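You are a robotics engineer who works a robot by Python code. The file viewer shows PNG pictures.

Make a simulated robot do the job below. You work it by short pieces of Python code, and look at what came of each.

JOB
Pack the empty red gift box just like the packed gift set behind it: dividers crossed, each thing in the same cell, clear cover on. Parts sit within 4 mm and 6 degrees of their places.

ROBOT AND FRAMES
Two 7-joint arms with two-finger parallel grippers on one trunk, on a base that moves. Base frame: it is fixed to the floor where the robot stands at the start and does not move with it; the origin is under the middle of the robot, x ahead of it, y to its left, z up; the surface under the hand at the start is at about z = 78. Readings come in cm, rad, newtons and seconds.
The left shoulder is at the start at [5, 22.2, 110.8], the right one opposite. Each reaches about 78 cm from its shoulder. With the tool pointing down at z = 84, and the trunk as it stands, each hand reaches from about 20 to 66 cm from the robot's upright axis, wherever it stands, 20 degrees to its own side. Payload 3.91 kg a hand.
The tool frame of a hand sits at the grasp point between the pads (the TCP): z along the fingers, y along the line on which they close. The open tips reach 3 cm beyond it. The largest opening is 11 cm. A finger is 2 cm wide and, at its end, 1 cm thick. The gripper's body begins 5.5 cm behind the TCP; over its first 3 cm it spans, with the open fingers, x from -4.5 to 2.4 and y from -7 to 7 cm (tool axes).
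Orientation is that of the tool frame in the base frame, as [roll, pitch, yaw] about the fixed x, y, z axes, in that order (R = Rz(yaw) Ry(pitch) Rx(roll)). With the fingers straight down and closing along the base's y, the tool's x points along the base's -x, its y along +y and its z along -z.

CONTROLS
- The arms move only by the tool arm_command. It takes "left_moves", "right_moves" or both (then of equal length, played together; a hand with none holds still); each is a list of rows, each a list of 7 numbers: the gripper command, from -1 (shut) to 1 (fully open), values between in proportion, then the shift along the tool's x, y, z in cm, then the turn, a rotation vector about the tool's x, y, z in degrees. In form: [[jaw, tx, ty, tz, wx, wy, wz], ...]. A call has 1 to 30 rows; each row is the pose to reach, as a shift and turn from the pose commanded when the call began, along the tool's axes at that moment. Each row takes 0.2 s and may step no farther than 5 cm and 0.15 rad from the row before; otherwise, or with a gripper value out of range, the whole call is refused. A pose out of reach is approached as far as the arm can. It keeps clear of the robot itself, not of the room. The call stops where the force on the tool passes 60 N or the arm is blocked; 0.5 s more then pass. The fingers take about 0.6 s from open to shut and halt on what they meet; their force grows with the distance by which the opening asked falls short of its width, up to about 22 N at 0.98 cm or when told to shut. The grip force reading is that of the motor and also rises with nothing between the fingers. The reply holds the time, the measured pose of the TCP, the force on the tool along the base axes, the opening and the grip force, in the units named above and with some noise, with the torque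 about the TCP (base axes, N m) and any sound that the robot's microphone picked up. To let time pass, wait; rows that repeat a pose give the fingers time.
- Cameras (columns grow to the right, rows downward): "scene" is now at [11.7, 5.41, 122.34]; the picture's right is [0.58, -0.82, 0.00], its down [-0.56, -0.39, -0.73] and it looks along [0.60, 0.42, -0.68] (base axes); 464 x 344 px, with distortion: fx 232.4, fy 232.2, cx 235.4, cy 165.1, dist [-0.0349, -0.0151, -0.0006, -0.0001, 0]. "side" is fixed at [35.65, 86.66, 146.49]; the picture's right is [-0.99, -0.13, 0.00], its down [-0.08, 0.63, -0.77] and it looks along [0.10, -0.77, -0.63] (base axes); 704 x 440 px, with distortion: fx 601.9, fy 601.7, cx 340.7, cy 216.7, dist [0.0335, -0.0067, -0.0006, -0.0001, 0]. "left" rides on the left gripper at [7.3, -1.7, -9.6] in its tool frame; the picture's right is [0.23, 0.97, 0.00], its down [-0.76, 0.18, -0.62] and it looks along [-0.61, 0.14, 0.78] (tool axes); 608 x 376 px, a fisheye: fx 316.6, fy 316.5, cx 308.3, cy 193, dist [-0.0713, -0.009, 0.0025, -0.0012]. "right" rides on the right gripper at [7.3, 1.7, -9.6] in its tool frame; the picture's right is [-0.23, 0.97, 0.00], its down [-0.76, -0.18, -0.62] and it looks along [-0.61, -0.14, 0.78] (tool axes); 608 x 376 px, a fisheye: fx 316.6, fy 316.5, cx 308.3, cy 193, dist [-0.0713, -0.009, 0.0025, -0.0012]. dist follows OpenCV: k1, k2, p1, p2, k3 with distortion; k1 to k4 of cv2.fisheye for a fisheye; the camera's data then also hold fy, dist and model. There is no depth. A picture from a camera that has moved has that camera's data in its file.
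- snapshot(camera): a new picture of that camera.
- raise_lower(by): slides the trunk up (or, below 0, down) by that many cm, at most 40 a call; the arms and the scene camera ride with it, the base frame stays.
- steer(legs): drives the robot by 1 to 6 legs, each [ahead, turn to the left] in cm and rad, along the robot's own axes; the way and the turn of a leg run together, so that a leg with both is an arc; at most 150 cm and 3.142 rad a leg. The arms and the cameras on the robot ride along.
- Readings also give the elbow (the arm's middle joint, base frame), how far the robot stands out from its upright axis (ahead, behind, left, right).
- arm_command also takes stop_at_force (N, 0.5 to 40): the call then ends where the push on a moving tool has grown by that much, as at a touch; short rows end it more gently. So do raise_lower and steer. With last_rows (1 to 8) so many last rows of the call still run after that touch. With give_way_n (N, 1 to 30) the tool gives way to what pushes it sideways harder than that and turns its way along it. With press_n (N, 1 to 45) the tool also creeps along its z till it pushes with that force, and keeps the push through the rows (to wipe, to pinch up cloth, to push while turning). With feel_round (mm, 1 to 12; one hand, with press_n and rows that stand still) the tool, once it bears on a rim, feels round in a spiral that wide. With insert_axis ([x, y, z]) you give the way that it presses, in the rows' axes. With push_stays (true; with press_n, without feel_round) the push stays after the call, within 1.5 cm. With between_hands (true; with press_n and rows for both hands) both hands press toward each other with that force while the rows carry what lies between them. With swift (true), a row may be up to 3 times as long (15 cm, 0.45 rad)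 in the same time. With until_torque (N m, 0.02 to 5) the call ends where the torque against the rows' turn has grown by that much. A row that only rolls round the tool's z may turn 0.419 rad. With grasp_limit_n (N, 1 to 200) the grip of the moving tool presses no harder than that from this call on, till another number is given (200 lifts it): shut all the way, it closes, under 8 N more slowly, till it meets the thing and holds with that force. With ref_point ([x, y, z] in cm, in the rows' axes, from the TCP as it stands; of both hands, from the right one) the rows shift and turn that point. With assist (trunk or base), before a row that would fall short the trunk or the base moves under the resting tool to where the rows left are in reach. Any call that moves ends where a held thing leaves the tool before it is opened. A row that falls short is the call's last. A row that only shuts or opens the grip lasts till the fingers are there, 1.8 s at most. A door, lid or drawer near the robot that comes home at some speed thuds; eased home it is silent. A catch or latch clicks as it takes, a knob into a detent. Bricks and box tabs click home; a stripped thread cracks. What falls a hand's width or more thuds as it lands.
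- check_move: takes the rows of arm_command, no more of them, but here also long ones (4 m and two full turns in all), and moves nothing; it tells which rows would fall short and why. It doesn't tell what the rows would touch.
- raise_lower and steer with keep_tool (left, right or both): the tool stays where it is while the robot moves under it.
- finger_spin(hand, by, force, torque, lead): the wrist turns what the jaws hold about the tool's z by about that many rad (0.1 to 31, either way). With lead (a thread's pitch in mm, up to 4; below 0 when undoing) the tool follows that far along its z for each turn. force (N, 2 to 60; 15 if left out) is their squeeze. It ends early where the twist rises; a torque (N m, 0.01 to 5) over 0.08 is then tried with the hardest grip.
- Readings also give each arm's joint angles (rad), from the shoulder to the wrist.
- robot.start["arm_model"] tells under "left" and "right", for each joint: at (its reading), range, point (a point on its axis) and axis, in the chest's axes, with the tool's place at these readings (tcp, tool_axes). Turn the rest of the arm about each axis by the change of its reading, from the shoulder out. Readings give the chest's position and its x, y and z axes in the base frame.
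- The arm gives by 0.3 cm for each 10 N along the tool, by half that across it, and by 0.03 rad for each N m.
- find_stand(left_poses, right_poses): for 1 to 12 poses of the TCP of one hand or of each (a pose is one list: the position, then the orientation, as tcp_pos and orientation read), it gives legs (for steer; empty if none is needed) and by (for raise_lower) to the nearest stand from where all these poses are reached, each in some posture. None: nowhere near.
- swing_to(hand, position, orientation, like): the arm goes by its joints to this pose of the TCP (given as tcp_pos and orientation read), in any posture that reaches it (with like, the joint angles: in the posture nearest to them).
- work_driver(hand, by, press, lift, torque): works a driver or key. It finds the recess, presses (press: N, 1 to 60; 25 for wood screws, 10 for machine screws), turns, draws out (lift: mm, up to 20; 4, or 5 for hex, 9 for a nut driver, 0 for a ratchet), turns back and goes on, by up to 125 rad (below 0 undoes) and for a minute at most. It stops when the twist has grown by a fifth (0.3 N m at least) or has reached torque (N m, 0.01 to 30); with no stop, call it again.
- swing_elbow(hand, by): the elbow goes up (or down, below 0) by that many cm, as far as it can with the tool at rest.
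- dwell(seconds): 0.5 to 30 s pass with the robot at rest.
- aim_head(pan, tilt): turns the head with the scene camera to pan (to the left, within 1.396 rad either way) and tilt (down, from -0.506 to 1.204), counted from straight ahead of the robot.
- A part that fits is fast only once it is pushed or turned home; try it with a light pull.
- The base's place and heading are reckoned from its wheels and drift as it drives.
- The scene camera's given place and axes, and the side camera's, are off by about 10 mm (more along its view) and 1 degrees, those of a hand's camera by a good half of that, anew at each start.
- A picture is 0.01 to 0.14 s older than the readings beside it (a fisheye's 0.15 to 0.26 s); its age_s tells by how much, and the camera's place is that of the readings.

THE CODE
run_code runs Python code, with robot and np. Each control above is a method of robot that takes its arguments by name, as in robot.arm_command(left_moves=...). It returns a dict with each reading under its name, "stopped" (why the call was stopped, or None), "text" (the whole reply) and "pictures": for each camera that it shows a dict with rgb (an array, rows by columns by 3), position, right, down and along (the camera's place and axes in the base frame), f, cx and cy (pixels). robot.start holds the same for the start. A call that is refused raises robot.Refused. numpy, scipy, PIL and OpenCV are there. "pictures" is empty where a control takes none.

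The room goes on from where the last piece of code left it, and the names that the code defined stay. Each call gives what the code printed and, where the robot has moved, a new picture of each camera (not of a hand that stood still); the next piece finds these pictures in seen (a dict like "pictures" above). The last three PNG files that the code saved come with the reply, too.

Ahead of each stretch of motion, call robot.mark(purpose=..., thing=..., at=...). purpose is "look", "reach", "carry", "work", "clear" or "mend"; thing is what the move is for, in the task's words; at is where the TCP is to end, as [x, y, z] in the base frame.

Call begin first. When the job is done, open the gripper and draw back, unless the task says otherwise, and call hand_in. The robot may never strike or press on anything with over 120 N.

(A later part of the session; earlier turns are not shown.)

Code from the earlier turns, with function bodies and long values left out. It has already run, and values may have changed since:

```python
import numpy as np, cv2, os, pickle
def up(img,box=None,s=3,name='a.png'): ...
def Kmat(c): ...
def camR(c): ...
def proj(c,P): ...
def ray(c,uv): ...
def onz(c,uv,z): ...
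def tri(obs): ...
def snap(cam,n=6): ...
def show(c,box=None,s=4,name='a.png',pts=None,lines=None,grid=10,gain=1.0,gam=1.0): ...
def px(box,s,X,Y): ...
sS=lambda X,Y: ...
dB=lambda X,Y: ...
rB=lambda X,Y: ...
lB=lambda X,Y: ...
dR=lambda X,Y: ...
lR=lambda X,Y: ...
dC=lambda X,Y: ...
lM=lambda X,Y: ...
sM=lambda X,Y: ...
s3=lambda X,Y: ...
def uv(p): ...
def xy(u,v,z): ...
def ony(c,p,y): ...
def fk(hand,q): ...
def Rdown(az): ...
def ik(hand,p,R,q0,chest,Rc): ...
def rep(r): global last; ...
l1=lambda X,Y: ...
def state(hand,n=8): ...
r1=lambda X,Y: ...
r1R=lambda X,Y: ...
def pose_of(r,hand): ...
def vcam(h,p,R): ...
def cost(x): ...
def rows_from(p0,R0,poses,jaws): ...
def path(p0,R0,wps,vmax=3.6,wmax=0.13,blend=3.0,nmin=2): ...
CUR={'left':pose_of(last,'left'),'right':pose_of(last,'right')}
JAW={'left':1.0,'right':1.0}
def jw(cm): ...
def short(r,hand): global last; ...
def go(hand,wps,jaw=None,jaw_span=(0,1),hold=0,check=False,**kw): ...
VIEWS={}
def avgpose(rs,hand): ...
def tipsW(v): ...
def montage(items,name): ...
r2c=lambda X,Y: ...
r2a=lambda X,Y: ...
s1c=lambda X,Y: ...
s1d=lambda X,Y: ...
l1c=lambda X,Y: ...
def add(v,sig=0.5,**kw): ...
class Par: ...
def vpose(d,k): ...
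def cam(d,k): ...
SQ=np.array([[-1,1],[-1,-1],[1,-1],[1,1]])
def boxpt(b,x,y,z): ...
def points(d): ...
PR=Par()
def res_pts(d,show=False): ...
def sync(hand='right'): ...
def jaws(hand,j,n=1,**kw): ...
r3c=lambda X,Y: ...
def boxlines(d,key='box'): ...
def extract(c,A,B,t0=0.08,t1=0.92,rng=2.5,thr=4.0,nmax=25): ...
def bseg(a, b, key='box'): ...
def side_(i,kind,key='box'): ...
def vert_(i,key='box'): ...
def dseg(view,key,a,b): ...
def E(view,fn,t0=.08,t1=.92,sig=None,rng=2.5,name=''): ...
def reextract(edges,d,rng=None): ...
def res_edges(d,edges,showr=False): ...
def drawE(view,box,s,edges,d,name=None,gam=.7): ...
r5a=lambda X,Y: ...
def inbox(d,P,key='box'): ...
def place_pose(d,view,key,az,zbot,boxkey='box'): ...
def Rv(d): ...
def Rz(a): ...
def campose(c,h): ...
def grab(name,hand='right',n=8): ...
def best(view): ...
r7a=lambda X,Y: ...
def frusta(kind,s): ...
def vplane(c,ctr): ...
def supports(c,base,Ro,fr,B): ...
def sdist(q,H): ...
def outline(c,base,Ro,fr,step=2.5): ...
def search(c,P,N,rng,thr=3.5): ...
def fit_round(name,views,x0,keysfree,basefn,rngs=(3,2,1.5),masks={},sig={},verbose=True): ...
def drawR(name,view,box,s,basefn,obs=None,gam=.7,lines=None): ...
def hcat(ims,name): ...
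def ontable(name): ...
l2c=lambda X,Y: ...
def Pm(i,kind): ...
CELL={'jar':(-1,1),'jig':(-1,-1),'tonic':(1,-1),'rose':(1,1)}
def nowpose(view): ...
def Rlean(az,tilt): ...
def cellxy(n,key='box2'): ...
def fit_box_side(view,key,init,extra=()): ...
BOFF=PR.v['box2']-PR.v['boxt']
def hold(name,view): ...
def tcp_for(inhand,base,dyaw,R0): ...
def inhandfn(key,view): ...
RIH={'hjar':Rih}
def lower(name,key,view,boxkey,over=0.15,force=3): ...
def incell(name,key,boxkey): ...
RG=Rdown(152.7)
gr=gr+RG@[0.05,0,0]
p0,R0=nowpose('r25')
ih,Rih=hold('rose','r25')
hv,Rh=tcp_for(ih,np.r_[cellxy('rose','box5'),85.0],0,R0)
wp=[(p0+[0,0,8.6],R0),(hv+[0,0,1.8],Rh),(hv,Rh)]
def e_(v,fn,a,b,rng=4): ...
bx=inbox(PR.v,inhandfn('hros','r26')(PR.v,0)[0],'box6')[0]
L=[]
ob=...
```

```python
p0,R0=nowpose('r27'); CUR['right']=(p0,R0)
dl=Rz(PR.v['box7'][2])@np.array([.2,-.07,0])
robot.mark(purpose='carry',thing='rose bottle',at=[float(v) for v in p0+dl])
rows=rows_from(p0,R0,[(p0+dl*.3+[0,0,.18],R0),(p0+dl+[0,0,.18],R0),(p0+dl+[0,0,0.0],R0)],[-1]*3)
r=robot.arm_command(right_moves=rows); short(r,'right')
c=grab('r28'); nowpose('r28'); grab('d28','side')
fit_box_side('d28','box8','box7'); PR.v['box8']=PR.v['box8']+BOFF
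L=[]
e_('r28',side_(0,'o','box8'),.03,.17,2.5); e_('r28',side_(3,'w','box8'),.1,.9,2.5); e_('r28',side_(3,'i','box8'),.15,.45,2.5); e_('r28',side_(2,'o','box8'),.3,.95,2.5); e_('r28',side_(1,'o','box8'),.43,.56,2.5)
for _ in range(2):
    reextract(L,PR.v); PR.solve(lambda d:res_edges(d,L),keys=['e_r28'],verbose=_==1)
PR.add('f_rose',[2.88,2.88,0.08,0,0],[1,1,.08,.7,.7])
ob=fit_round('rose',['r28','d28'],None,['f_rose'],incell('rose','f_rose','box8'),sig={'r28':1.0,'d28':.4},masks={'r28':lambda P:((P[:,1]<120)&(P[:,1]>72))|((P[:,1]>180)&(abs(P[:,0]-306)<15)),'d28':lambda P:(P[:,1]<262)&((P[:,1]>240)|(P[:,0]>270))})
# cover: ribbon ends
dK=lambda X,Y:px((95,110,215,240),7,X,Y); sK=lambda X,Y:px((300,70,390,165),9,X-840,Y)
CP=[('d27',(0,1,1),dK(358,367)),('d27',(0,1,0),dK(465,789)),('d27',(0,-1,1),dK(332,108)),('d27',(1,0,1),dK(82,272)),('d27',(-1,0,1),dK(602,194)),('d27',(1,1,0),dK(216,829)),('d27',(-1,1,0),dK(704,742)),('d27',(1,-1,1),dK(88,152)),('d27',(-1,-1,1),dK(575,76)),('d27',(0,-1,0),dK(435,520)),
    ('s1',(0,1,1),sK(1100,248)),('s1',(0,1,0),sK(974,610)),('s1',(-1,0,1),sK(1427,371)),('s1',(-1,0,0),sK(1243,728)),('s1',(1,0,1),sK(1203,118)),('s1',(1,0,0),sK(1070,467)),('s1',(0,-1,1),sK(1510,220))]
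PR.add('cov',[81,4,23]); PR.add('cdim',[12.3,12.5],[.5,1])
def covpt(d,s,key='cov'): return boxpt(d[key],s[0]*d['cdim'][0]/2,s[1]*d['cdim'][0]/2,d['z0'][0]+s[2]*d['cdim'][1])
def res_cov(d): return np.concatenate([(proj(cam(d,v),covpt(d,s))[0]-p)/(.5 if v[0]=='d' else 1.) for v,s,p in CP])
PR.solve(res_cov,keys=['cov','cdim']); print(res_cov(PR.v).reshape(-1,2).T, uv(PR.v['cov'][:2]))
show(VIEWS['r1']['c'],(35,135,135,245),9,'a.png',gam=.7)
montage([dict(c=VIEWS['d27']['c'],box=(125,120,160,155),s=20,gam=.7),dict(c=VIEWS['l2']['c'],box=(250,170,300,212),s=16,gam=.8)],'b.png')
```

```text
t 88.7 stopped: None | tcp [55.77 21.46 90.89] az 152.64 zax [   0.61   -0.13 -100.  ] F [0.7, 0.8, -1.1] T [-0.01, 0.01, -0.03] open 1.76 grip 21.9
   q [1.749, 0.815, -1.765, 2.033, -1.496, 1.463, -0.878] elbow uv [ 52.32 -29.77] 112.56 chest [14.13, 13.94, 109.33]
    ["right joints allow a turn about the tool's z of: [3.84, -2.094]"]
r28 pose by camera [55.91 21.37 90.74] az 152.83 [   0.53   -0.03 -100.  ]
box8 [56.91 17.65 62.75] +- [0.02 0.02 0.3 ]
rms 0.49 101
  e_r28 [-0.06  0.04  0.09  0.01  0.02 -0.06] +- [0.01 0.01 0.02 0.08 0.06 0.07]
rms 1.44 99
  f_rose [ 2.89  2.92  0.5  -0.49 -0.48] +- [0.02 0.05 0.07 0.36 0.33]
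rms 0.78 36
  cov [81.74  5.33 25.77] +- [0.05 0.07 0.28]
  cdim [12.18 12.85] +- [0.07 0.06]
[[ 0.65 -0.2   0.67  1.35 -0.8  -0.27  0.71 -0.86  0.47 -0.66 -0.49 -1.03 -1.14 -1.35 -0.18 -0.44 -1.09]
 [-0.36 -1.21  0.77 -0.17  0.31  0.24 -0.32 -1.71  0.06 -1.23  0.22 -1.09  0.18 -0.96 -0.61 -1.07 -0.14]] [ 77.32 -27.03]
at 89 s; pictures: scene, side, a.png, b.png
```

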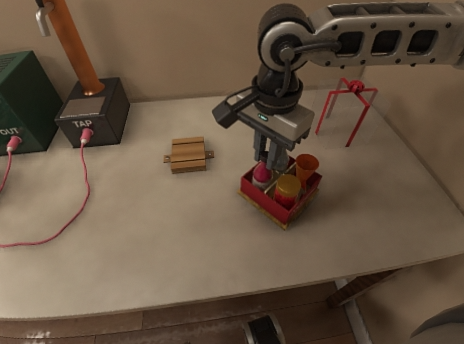

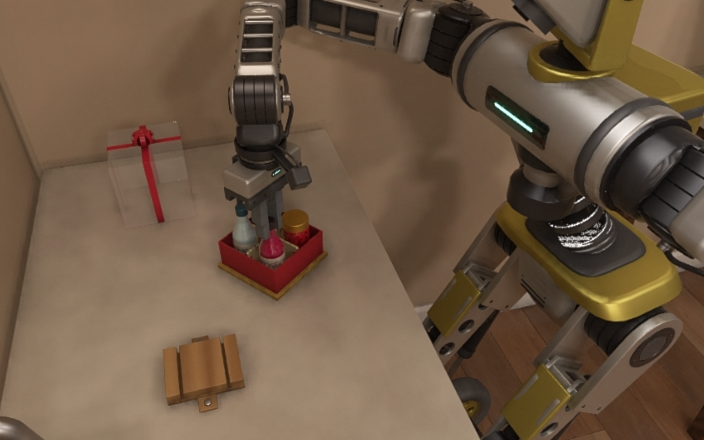

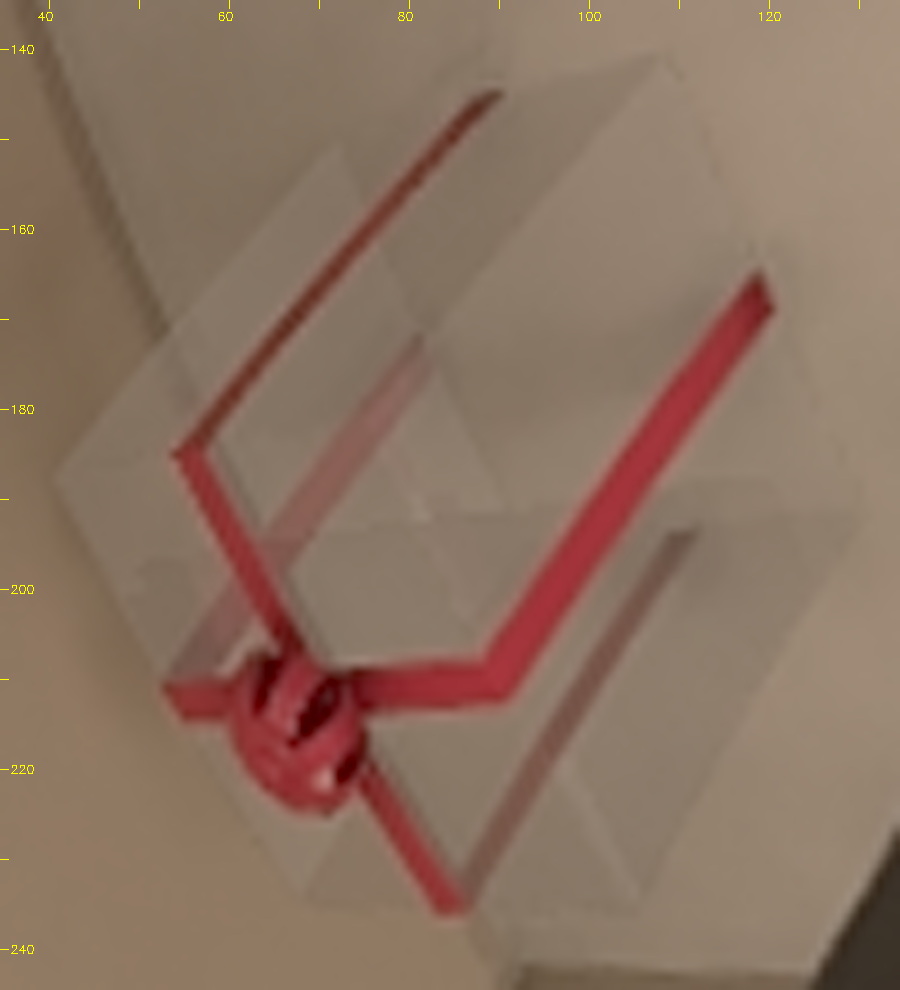

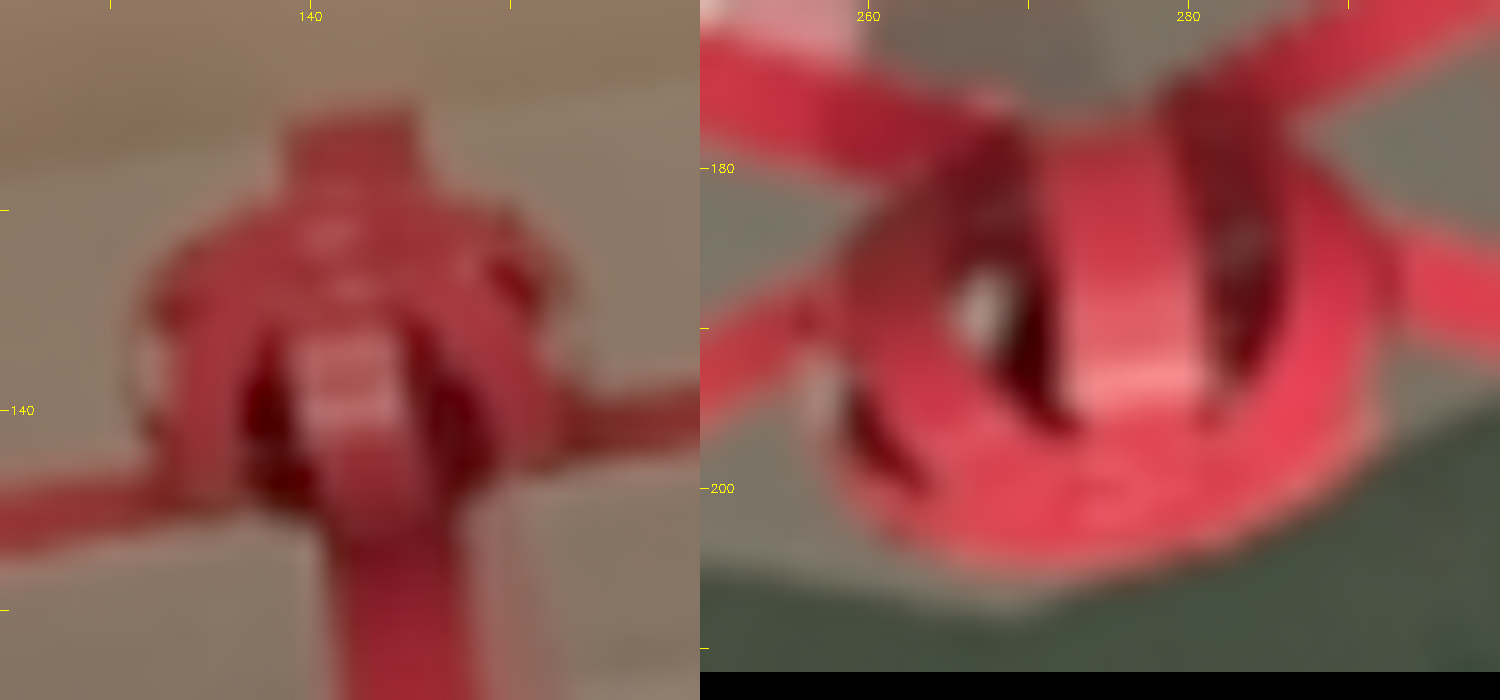

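```python
p0,R0=nowpose('r28')
robot.mark(purpose='clear',thing='rose bottle',at=[float(p0[0]),float(p0[1]),96.0])
r=robot.arm_command(right_moves=[[-1,0,0,.1,0,0,0],[-1,0,0,.1,0,0,0],[jw(3.0),0,0,.1,0,0,0],[jw(3.0),0,0,.1,0,0,0]]); short(r,'right'); JAW['right']=jw(3.0)
p0=p0-[0,0,.1]; CUR['right']=(p0,R0)
cv_=PR.v['cov']; RC=Rdown(cv_[2]+90); gc=np.array([cv_[0],cv_[1],94.0])
wp=[(p0+[0,0,7.5],R0),(gc+[-1,.5,5],RC),(gc+[0,0,3.2],RC)]
go('right',wp,check=True,blend=2.5)
robot.mark(purpose='reach',thing='clear cover',at=[float(v) for v in gc])
r=go('right',wp,jaw=jw(6.0),jaw_span=(.25,.8),blend=2.5,vmax=3.2)
c=grab('r29'); nowpose('r29'); grab('d29','side'); grab('s29','scene')
def covlines(d,key='cov'):
    return [(covpt(d,(*SQ[i],z),key),covpt(d,(*SQ[(i+1)%4],z),key)) for i in range(4) for z in(0,1)]
show(cam(PR.v,'r29'),(130,0,490,280),4,'a.png',gam=.8,lines=covlines(PR.v))
hcat([drawR('rose','d29',(205,180,345,310),6,incell('rose','f_rose','box8'),lines=boxlines(PR.v,'box8'))],'b.png')
```

```text
t 89.8 stopped: None | tcp [55.87 21.5  90.71] az 152.64 zax [  1.19  -0.1  -99.99] F [-0.1, -0.7, -0.2] T [-0.03, 0.01, -0.02] open 3.03 grip 0.1
   q [1.747, 0.815, -1.766, 2.037, -1.504, 1.459, -0.874] elbow uv [ 52.48 -29.86] 112.97 chest [14.12, 13.94, 109.33]
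    ["right joints allow a turn about the tool's z of: [3.84, -2.094]"]
13 every row is in reach
t 93.2 stopped: None | tcp [81.64  5.21 97.22] az 115.68 zax [   0.19    0.43 -100.  ] F [0.3, 0.2, 0.1] T [-0.01, -0.02, -0.05] open 5.91 grip 0.2
   q [1.833, 0.979, -1.765, 1.107, -1.45, 1.653, -1.316] elbow uv [ 49.09 -33.5 ] 113.31 chest [14.11, 13.98, 109.06]
    ["right joints allow a turn about the tool's z of: [4.363, -1.571]"]
r29 pose by camera [81.67  5.2  97.19] az 115.70 [   0.3     0.43 -100.  ]
at 93 s; pictures: scene, right, side, a.png, b.png
```

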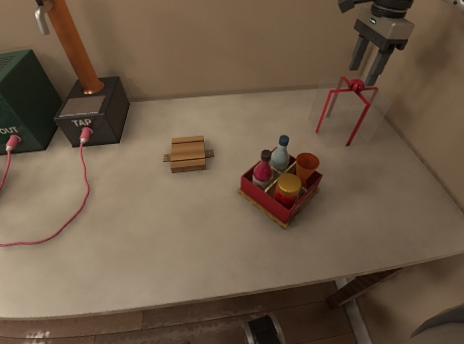

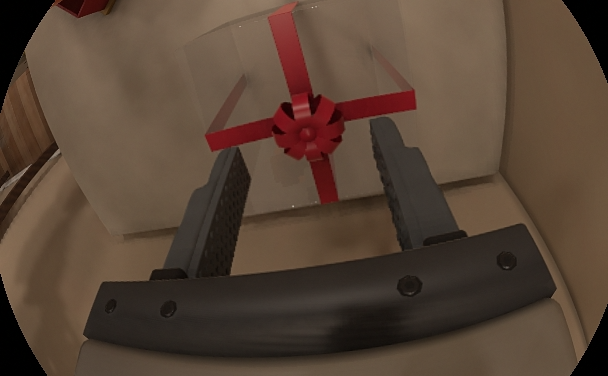

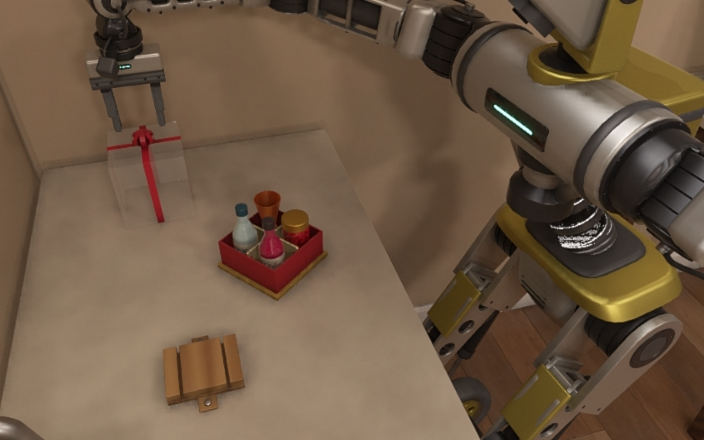

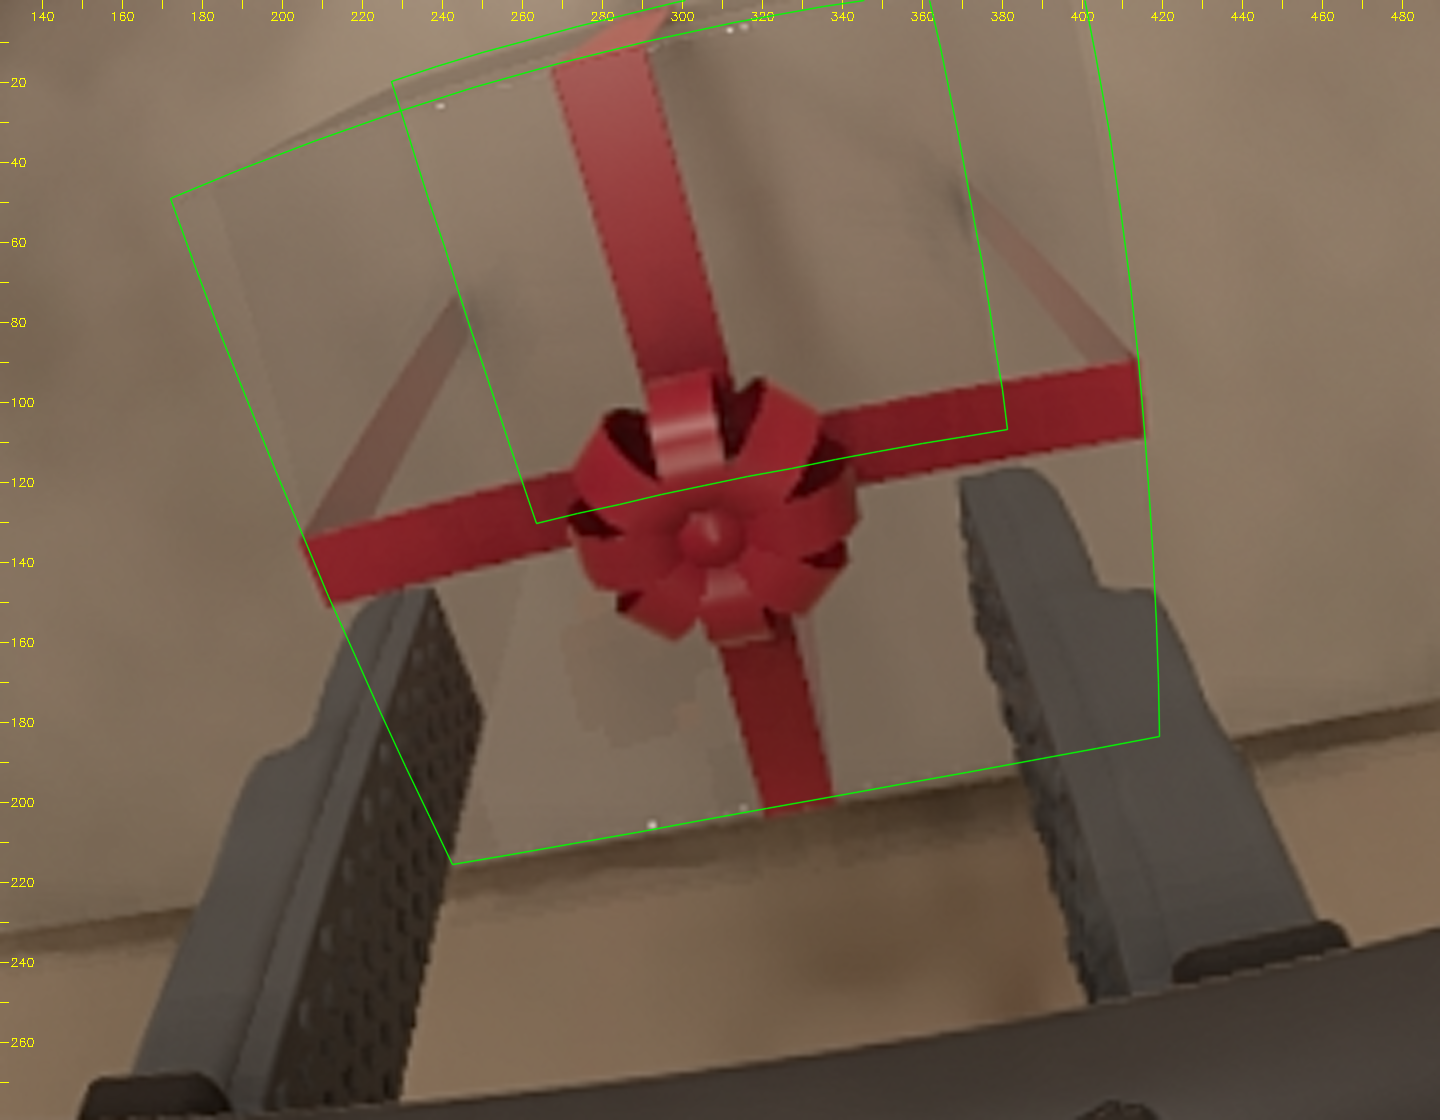

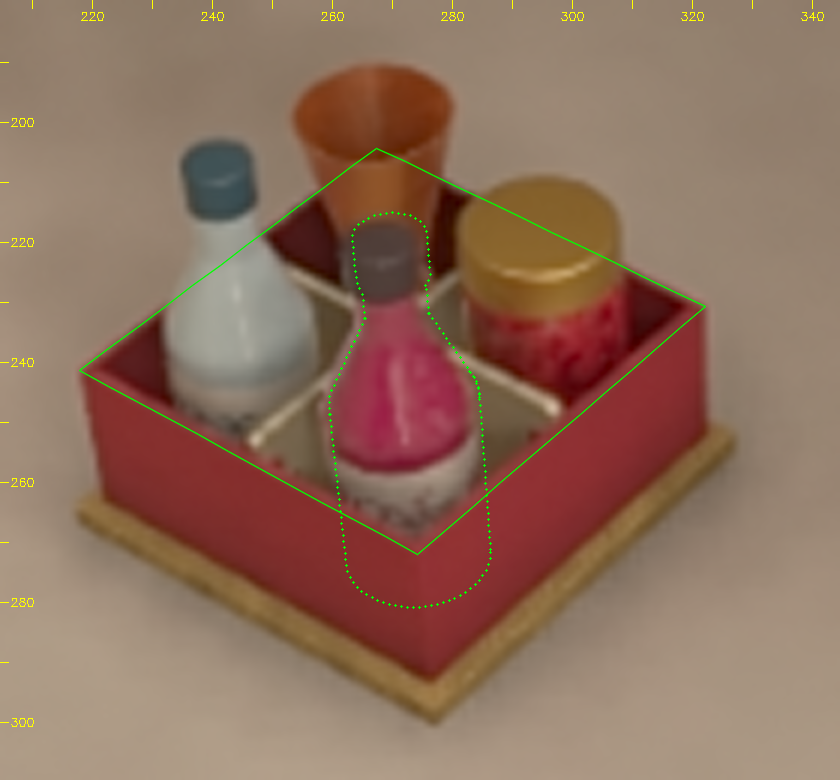

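```python
fit_box_side('d29','box9','box8'); PR.v['box9']=PR.v['box9']+BOFF
# register the scene camera of this moment on the box
PR.add('c_s29',PR.v['c_s1'].copy(),[.3,.3,.3,.15,.15,.15]); L=[]
e_('s29',side_(3,'w','box9'),.1,.9,2); e_('s29',side_(0,'w','box9'),.1,.9,2); e_('s29',side_(2,'o','box9'),.72,.95,2); e_('s29',side_(1,'o','box9'),.03,.15,2); e_('s29',vert_(3,'box9'),.1,.9,2); e_('s29',vert_(1,'box9'),.1,.9,2)
for _ in range(2):
    reextract(L,PR.v); PR.solve(lambda d:res_edges(d,L),keys=['c_s29'],verbose=_==1)
MK={'rose':{'d29':lambda P:P[:,1]<260,'s29':lambda P:P[:,1]<172},'tonic':{'d29':lambda P:P[:,1]<244,'s29':lambda P:P[:,1]<160},'jar':{'d29':lambda P:P[:,1]<236,'s29':lambda P:P[:,1]<192},'jig':{'d29':lambda P:P[:,1]<212,'s29':lambda P:P[:,1]<168}}
ims=[]
for n in CELL:
    PR.add('f_'+n,[CELL[n][0]*2.88,CELL[n][1]*2.88,0.08,0,0],[1,1,.04,.05,.05])
    ob=fit_round(n,['d29','s29'],None,['f_'+n],incell(n,'f_'+n,'box9'),sig={'s29':.8,'d29':.4},masks=MK[n],rngs=(2.5,1.5,1.2))
    if n=='rose': ims=[drawR(n,'d29',(235,195,315,290),8,incell(n,'f_'+n,'box9'),ob),drawR(n,'s29',(230,125,330,235),7,incell(n,'f_'+n,'box9'),ob,lines=boxlines(PR.v,'box9'))]
hcat(ims,'a.png')
# cover by its ribbons
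PR.add('rib',[1.0],.2)
def cpt(d,x,y,z,pose):
    o,R=pose(d); W,H=d['cdim']; r=d['rib'][0]/2
    f=lambda s:(np.sign(s)*r if abs(s)==.5 else s*W/2)
    return o+R@np.array([f(x),f(y),z*H])
def cseg(a,b,pose): return lambda d:(cpt(d,*a,pose),cpt(d,*b,pose))
ontab=lambda d:(np.r_[d['cov'][:2],d['z0']],Rz(d['cov'][2]))
LC=[]
def ec(v,a,b,pose,t0=.08,t1=.92,rng=2.5,sig=.5,LL=None): (LC if LL is None else LL).append(dict(v=v,fn=cseg(a,b,pose),t0=t0,t1=t1,sig=sig,rng=rng,name=str(a)+str(b)))
for s in(.5,-.5):
    ec('r29',(s,1,1),(s,0,1),ontab,.05,.6); ec('r29',(s,-1,1),(s,0,1),ontab,.05,.4)
    ec('r29',(1,s,1),(0,s,1),ontab,.05,.55); ec('r29',(-1,s,1),(0,s,1),ontab,.05,.55)
    ec('r29',(-1,s,1),(-1,s,0),ontab,.2,.9); ec('r29',(1,s,1),(1,s,0),ontab,.2,.7)
    ec('d29',(s,1,1),(s,1,0),ontab,.3,.95,1.5); ec('d29',(1,s,1),(0,s,1),ontab,.05,.6,1.2); ec('d29',(-1,s,1),(0,s,1),ontab,.05,.6,1.2)
for v in('r29','d29'):
    ec(v,(1,.5,1),(1,-.5,1),ontab,.2,.8); ec(v,(-1,.5,1),(-1,-.5,1),ontab,.2,.8); ec(v,(.5,-1,1),(-.5,-1,1),ontab,.2,.8)
ec('r29',(.5,1,1),(-.5,1,1),ontab,.2,.8); ec('d29',(.5,1,0),(-.5,1,0),ontab,.2,.8)
for _ in range(3):
    reextract(LC,PR.v); PR.solve(lambda d:np.r_[res_edges(d,LC),res_cov(d)*.4],keys=['cov','cdim','rib','e_r29'],verbose=_==2)
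_=res_edges(PR.v,LC,True)
drawE('r29',(180,0,440,220),5,LC,PR.v,'b.png');
```

```text
box9 [56.91 17.65 62.76] +- [0.02 0.02 0.3 ]
rms 1.08 59
  c_s29 [ 1.08  0.87  1.35 -1.52  1.74 -0.11] +- [0.12 0.12 0.13 0.14 0.14 0.13]
rms 0.74 51
  f_jar [-2.95  2.74  0.17 -0.    0.  ] +- [0.05 0.05 0.06 0.05 0.05]
rms 0.53 42
  f_jig [-2.89 -2.89  0.09  0.   -0.  ] +- [0.04 0.05 0.04 0.05 0.05]
rms 0.57 77
  f_tonic [ 2.84 -2.89  0.09 -0.    0.  ] +- [0.03 0.03 0.03 0.05 0.05]
rms 0.68 64
  f_rose [ 2.97  2.62  0.1   0.   -0.  ] +- [0.03 0.03 0.03 0.05 0.05]
rms 0.37 407
  cov [81.76  5.36 26.06] +- [0.04 0.07 0.08]
  cdim [12.25 12.89] +- [0.05 0.05]
  rib [1.19] +- [0.01]
  e_r29 [ 0.03  0.1  -0.    0.06  0.02 -0.01] +- [0.04 0.05 0.05 0.06 0.05 0.08]
r29 (0.5, 1, 1)(0.5, 0, 1) 25 mean -0.07 sd 0.42
r29 (0.5, -1, 1)(0.5, 0, 1) 13 mean 0.04 sd 0.21
r29 (1, 0.5, 1)(0, 0.5, 1) 25 mean -0.10 sd 0.11
r29 (-1, 0.5, 1)(0, 0.5, 1) 25 mean 0.16 sd 0.13
r29 (-1, 0.5, 1)(-1, 0.5, 0) 23 mean 0.01 sd 0.07
r29 (1, 0.5, 1)(1, 0.5, 0) 15 mean 0.05 sd 0.09
d29 (0.5, 1, 1)(0.5, 1, 0) 19 mean -0.02 sd 0.08
d29 (1, 0.5, 1)(0, 0.5, 1) 10 mean -0.05 sd 0.08
d29 (-1, 0.5, 1)(0, 0.5, 1) 10 mean 0.16 sd 0.10
r29 (-0.5, 1, 1)(-0.5, 0, 1) 25 mean 0.09 sd 0.10
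r29 (-0.5, -1, 1)(-0.5, 0, 1) 13 mean -0.06 sd 0.12
r29 (1, -0.5, 1)(0, -0.5, 1) 25 mean 0.02 sd 0.14
r29 (-1, -0.5, 1)(0, -0.5, 1) 24 mean -0.08 sd 0.16
r29 (-1, -0.5, 1)(-1, -0.5, 0) 23 mean 0.17 sd 0.37
r29 (1, -0.5, 1)(1, -0.5, 0) 17 mean -0.14 sd 0.37
d29 (-0.5, 1, 1)(-0.5, 1, 0) 19 mean 0.11 sd 0.09
d29 (1, -0.5, 1)(0, -0.5, 1) 10 mean 0.15 sd 0.07
d29 (-1, -0.5, 1)(0, -0.5, 1) 9 mean -0.03 sd 0.08
r29 (1, 0.5, 1)(1, -0.5, 1) 5 mean 0.07 sd 0.13
r29 (-1, 0.5, 1)(-1, -0.5, 1) 5 mean -0.08 sd 0.06
r29 (0.5, -1, 1)(-0.5, -1, 1) 5 mean 0.17 sd 0.31
d29 (1, 0.5, 1)(1, -0.5, 1) 3 mean -0.13 sd 0.06
d29 (-1, 0.5, 1)(-1, -0.5, 1) 3 mean 0.17 sd 0.02
d29 (0.5, -1, 1)(-0.5, -1, 1) 3 mean 0.04 sd 0.04
r29 (0.5, 1, 1)(-0.5, 1, 1) 7 mean 0.38 sd 0.12
d29 (0.5, 1, 0)(-0.5, 1, 0) 3 mean 0.28 sd 0.04
at 93 s; pictures: a.png, b.png
```

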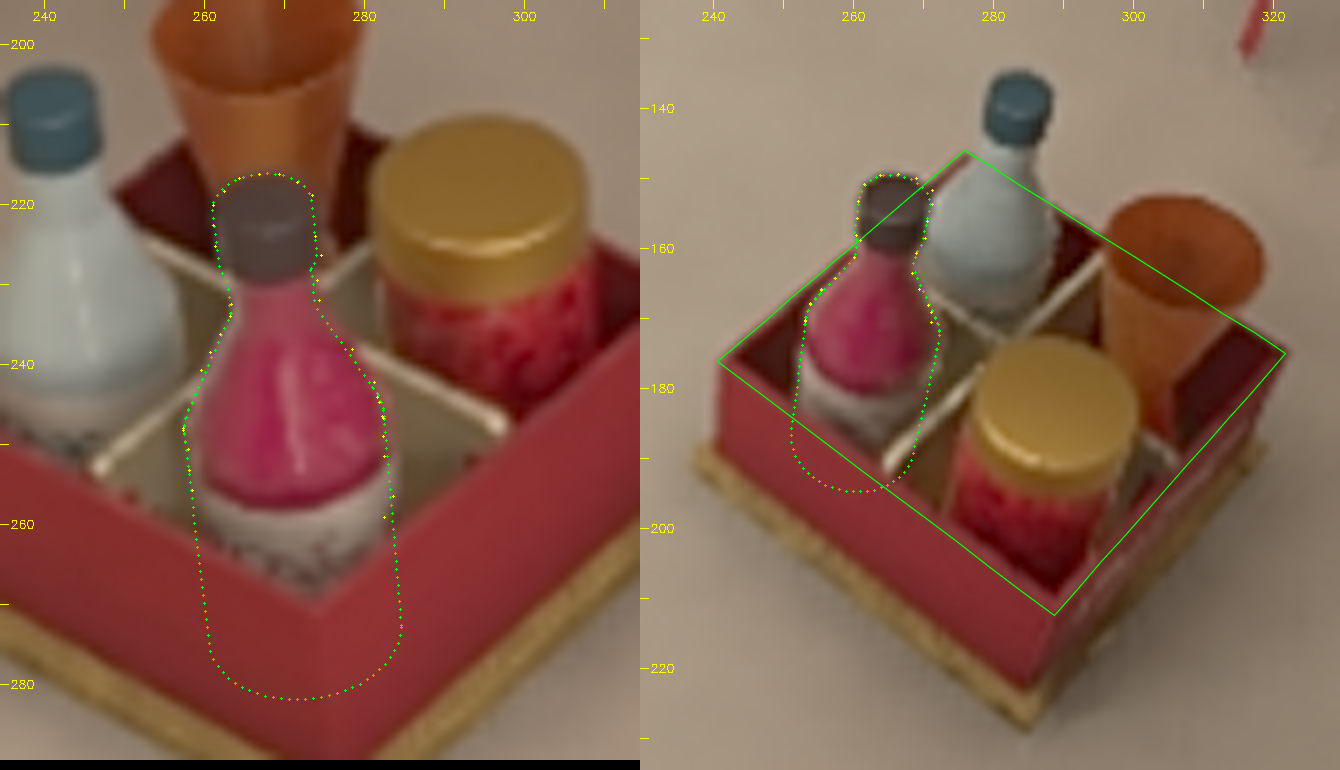

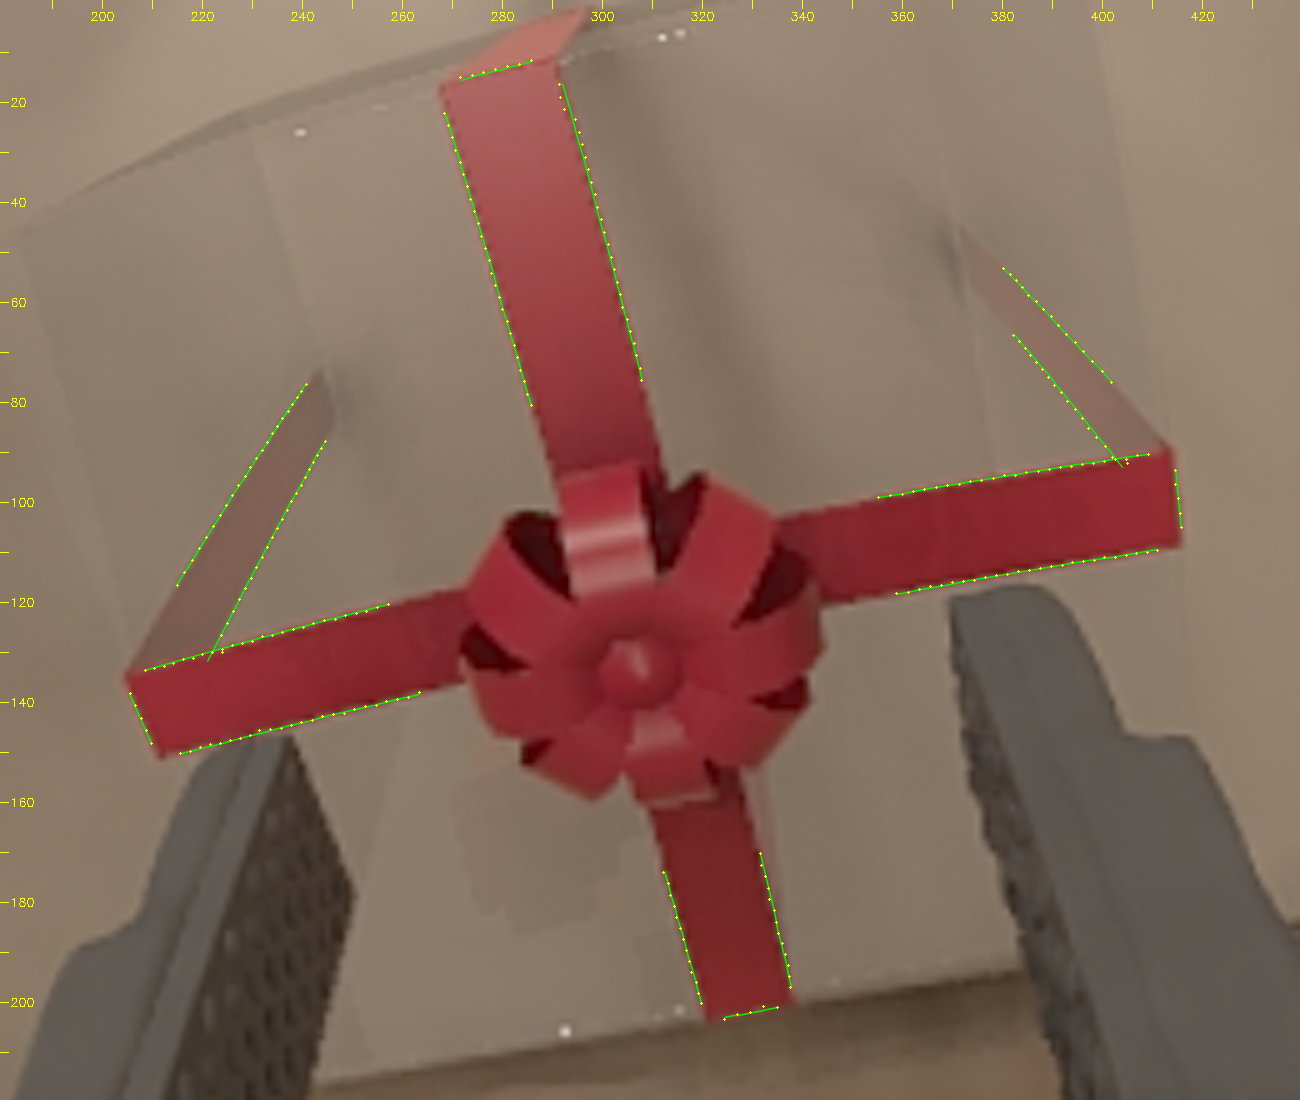

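```python
grab('d30','side',24); grab('s30','scene',24); PR.add('c_s30',PR.v['c_s29'].copy())
sh=(PR.v['s_rose']+PR.v['s_tonic'])/2; print(PR.v['s_rose'],PR.v['s_tonic'])
for n,m in(('rose',{'d30':lambda P:P[:,1]<228,'s30':lambda P:P[:,1]<159}),('tonic',{'d30':lambda P:P[:,1]<214,'s30':lambda P:P[:,1]<143})):
    PR.add('g_'+n,[CELL[n][0]*2.88,CELL[n][1]*2.88,0.08,0,0],[1,1,.1,.01,.01])
    ob=fit_round(n,['d30','s30'],None,['g_'+n],incell(n,'g_'+n,'box9'),sig={'s30':.5,'d30':.3},masks=m,rngs=(2.5,1.5,1.2))
# the packed set, from the two left-hand pictures, each with its own box pose refined on edges
for v in('l1','l2'):
    o,Ro=VIEWS[v]['model']; PR.add('m_'+v,np.r_[o[:2],np.degrees(np.arctan2(Ro[1,0],Ro[0,0]))]); PR.add('e_'+v,np.zeros(6),[.01,.01,.8,.5,.5,.01])
    PR.v['e_'+v][2]=PR.v['z0'][0]-o[2]
L=[]
k='m_l1'; e_('l1',side_(1,'w',k),.05,.4,2.5); e_('l1',side_(1,'w',k),.6,.95,2.5); e_('l1',side_(1,'i',k),.1,.3,2.5); e_('l1',side_(1,'i',k),.7,.95,2.5); e_('l1',vert_(1,k),.1,.9,2.5); e_('l1',side_(1,'pb',k),.1,.9,2.); e_('l1',side_(2,'pb',k),.1,.9,2.5); e_('l1',side_(0,'o',k),.7,.97,2.5)
for _ in range(3):
    reextract(L,PR.v); PR.solve(lambda d:res_edges(d,L),keys=['m_l1','e_l1'],verbose=_==2)
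ims=[]
for n,m in(('tonic',lambda P:(P[:,1]>168)),('jig',lambda P:(P[:,0]>354)&(P[:,1]>180)),('jar',lambda P:(P[:,1]>218)&(P[:,0]>342))):
    PR.add('q_'+n,[CELL[n][0]*2.88,CELL[n][1]*2.88,0.08,0,0],[.3,.3,.02,.01,.01])
    ob=fit_round(n,['l1'],None,['q_'+n],incell(n,'q_'+n,'m_l1'),sig={'l1':.5},masks={'l1':m},rngs=(2.5,1.5))
    ims.append(drawR(n,'l1',(280,120,385,245),5,incell(n,'q_'+n,'m_l1'),ob,lines=boxlines(PR.v,'m_l1')))
hcat(ims,'a.png')
```

```text
[ 1.91  5.73  0.79  8.49  0.91  9.9  11.24] [ 1.94  5.84  0.69  8.73  0.9   9.85 11.2 ]
rms 0.79 28
  g_rose [ 2.96  2.6   0.08 -0.    0.  ] +- [0.03 0.04 0.04 0.01 0.01]
rms 0.44 27
  g_tonic [ 2.89 -2.85  0.15 -0.    0.  ] +- [0.04 0.04 0.05 0.01 0.01]
rms 0.79 112
  m_l1 [ 34.83  87.36 -67.29] +- [0.15 0.26 0.23]
  e_l1 [-0.    0.    0.12  0.34 -0.84 -0.  ] +- [0.01 0.01 0.1  0.42 0.29 0.01]
rms 0.94 48
  q_tonic [ 2.78 -2.89  0.08 -0.   -0.  ] +- [0.02 0.04 0.02 0.01 0.01]
rms 0.4 23
  q_jig [-2.94 -2.93  0.08 -0.   -0.  ] +- [0.03 0.04 0.02 0.01 0.01]
rms 0.31 11
  q_jar [-2.94  3.    0.08 -0.    0.  ] +- [0.06 0.13 0.02 0.01 0.01]
at 93 s; pictures: a.png
```

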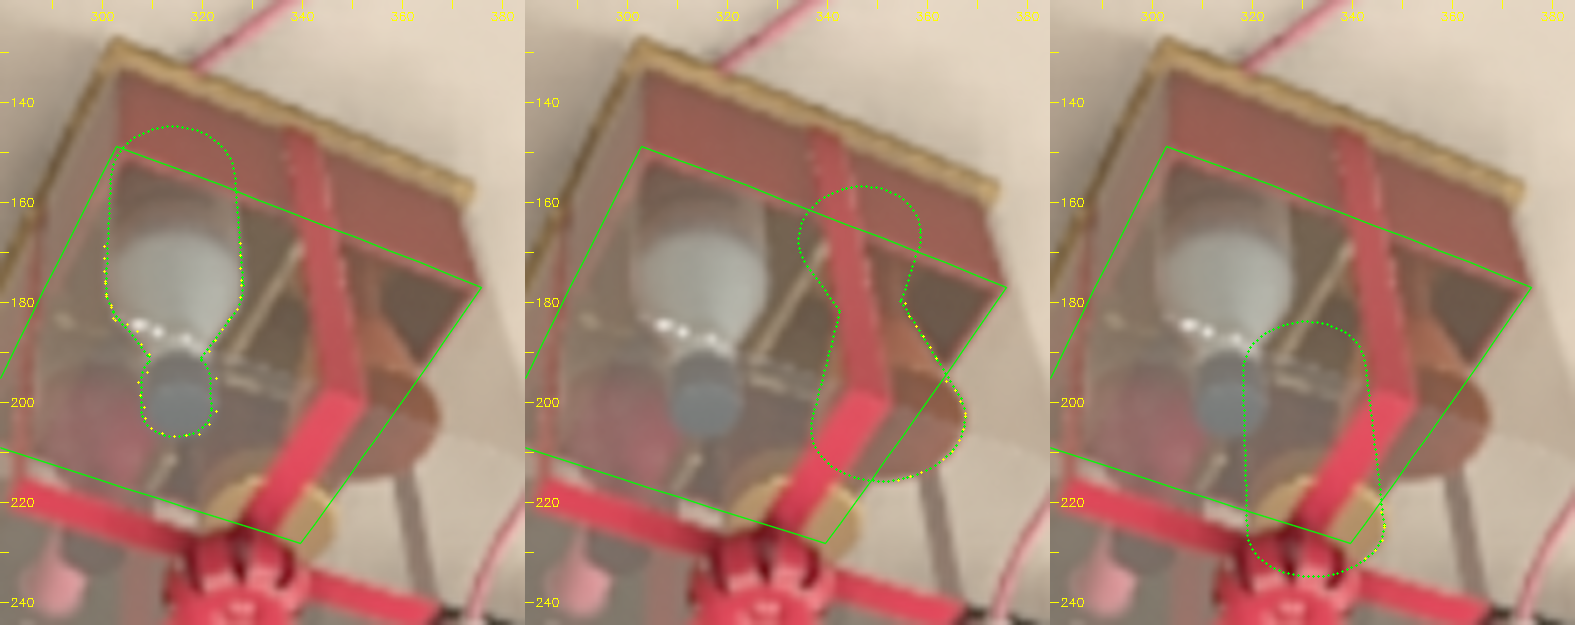

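```python
p0,R0=nowpose('r29'); CUR['right']=(p0,R0)
cv_=PR.v['cov']; RC=Rdown(cv_[2]+90); gc=np.array([cv_[0],cv_[1],94.1])
robot.mark(purpose='reach',thing='clear cover',at=[float(v) for v in gc])
r=go('right',[(gc,RC)],jaw=jw(5.0),vmax=1.4)
r=jaws('right',-1)
c=grab('r31'); nowpose('r31'); grab('d31','side')
show(cam(PR.v,'r31'),(130,0,490,280),3,'a.png',gam=.8,lines=covlines(PR.v))
show(cam(PR.v,'d31'),(95,90,215,240),6,'b.png',gam=.8,lines=covlines(PR.v))
```

```text
t 94.9 stopped: None | tcp [81.78  5.42 94.13] az 116.08 zax [   0.54   -0.51 -100.  ] F [0.1, 0.3, 0.7] T [-0.01, 0.03, 0.02] open 5.0 grip 0.1
   q [1.773, 0.986, -1.772, 1.126, -1.464, 1.588, -1.314] elbow uv [ 48.98 -33.67] 112.0 chest [14.11, 13.98, 109.06]
    ["right joints allow a turn about the tool's z of: [4.363, -1.571]"]
t 95.8 stopped: None | tcp [81.8   5.39 94.13] az 116.08 zax [   0.54   -0.51 -100.  ] F [0.1, -0.4, 0.5] T [-0.02, -0.02, 0.06] open 3.48 grip 22.4
   q [1.773, 0.986, -1.772, 1.126, -1.464, 1.588, -1.316] elbow uv [ 48.98 -33.67] 112.0 chest [14.11, 13.98, 109.06]
    ["right joints allow a turn about the tool's z of: [4.363, -1.571]"]
r31 pose by camera [81.74  5.14 94.06] az 116.19 [   0.58   -0.5  -100.  ]
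at 96 s; pictures: scene, right, side, a.png, b.png
```

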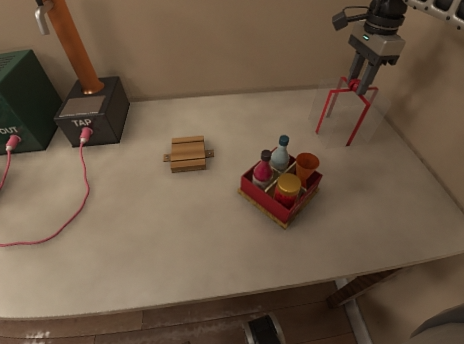

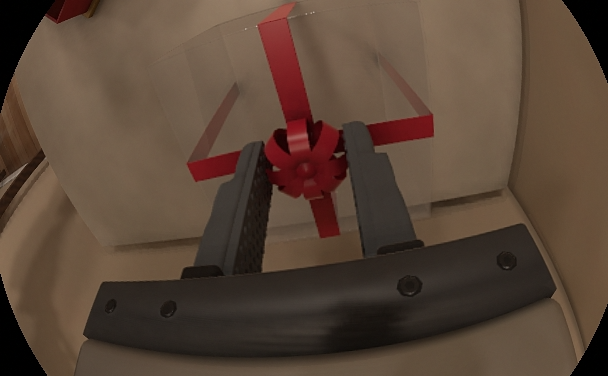

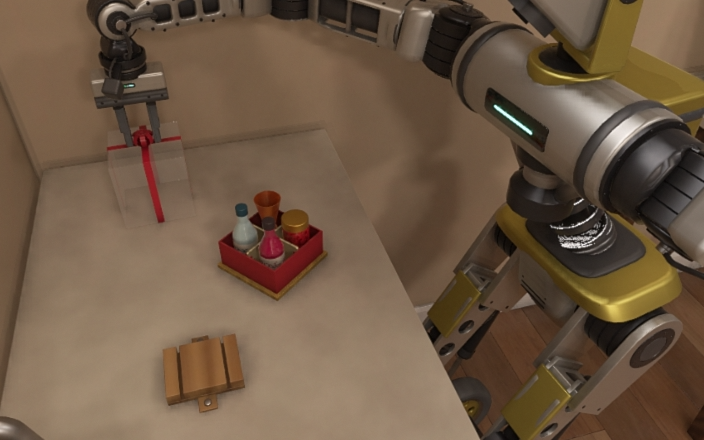

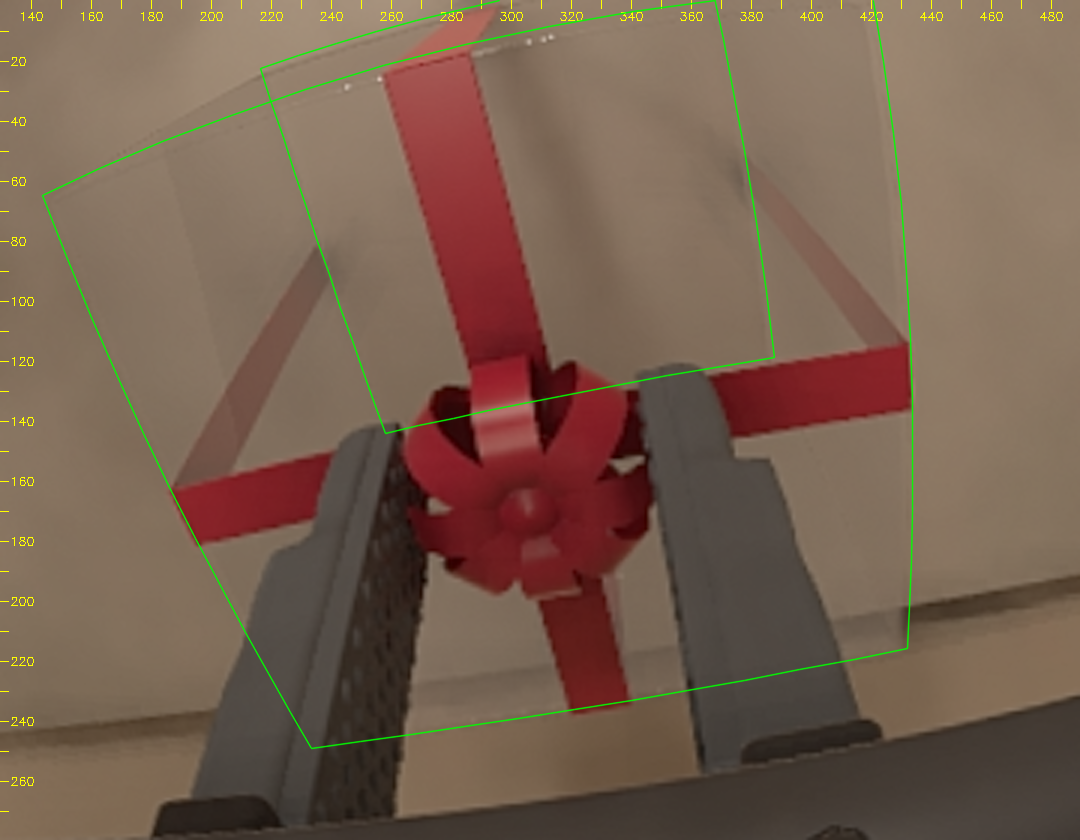

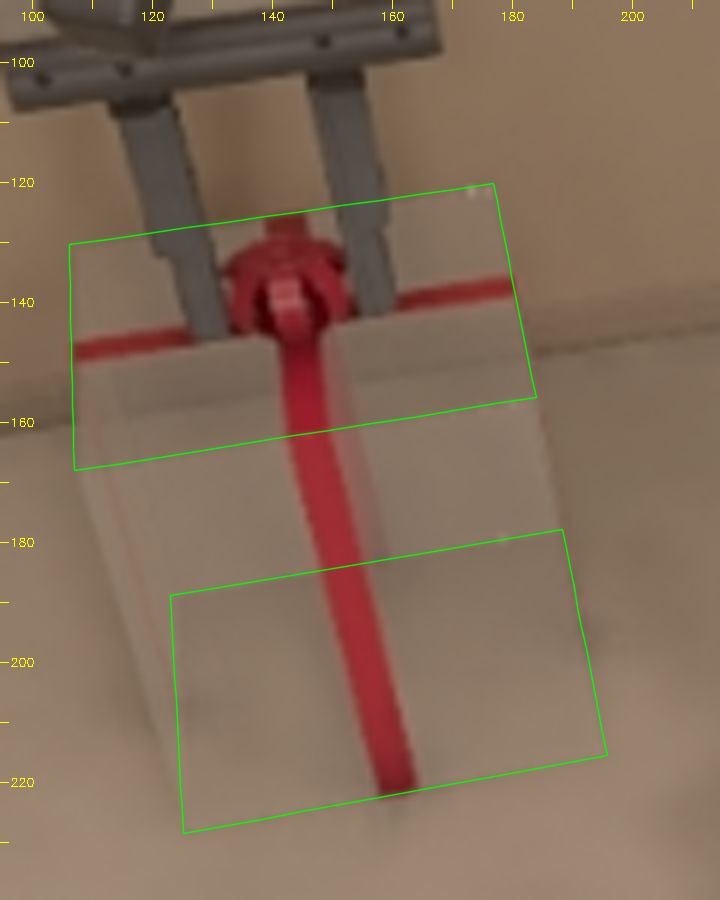

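```python
p0,R0=nowpose('r31'); CUR['right']=(p0,R0)
d=PR.v; ih=R0.T@(np.r_[d['cov'][:2],d['z0']]-p0); RIH['hcov']=R0.T@Rz(d['cov'][2]); print(ih)
PR.add('hcov',np.r_[ih,0,0,0],[.3,.3,.2,2,2,2])
b=d['box9']; hv,Rh=tcp_for(ih,np.array([b[0],b[1],88.7]),b[2]-d['cov'][2],R0)
wp=[(p0+[-1,.5,13.8],R0),(hv+[0,0,3.2],Rh),(hv,Rh)]
poses,f=path(p0,R0,wp,blend=5,vmax=3.0)
for p,R in poses:
    o=p+R@ih; print(inbox(d,o,'box9')[0],end=' ')
print()
go('right',wp,check=True,blend=5,vmax=3.0)
```

```text
[ 0.2  -0.01 16.18]
[  0.44 -27.64   0.94] [  0.44 -27.46   3.24] [  0.44 -27.22   6.21] [  0.43 -26.96   9.17] [  0.42 -25.98  11.95] [  0.38 -23.56  13.57] [  0.33 -20.6   13.84] [  0.29 -17.62  13.86] [  0.24 -14.64  13.88] [  0.19 -11.65  13.9 ] [ 0.14 -8.67 13.92] [ 0.09 -5.69 13.94] [ 0.04 -2.72 13.85] [ 0.   -0.22 12.96] [ 0.    0.   11.37] [ 0.    0.   10.78] 
16 every row is in reach
at 96 s; pictures: scene, side
```

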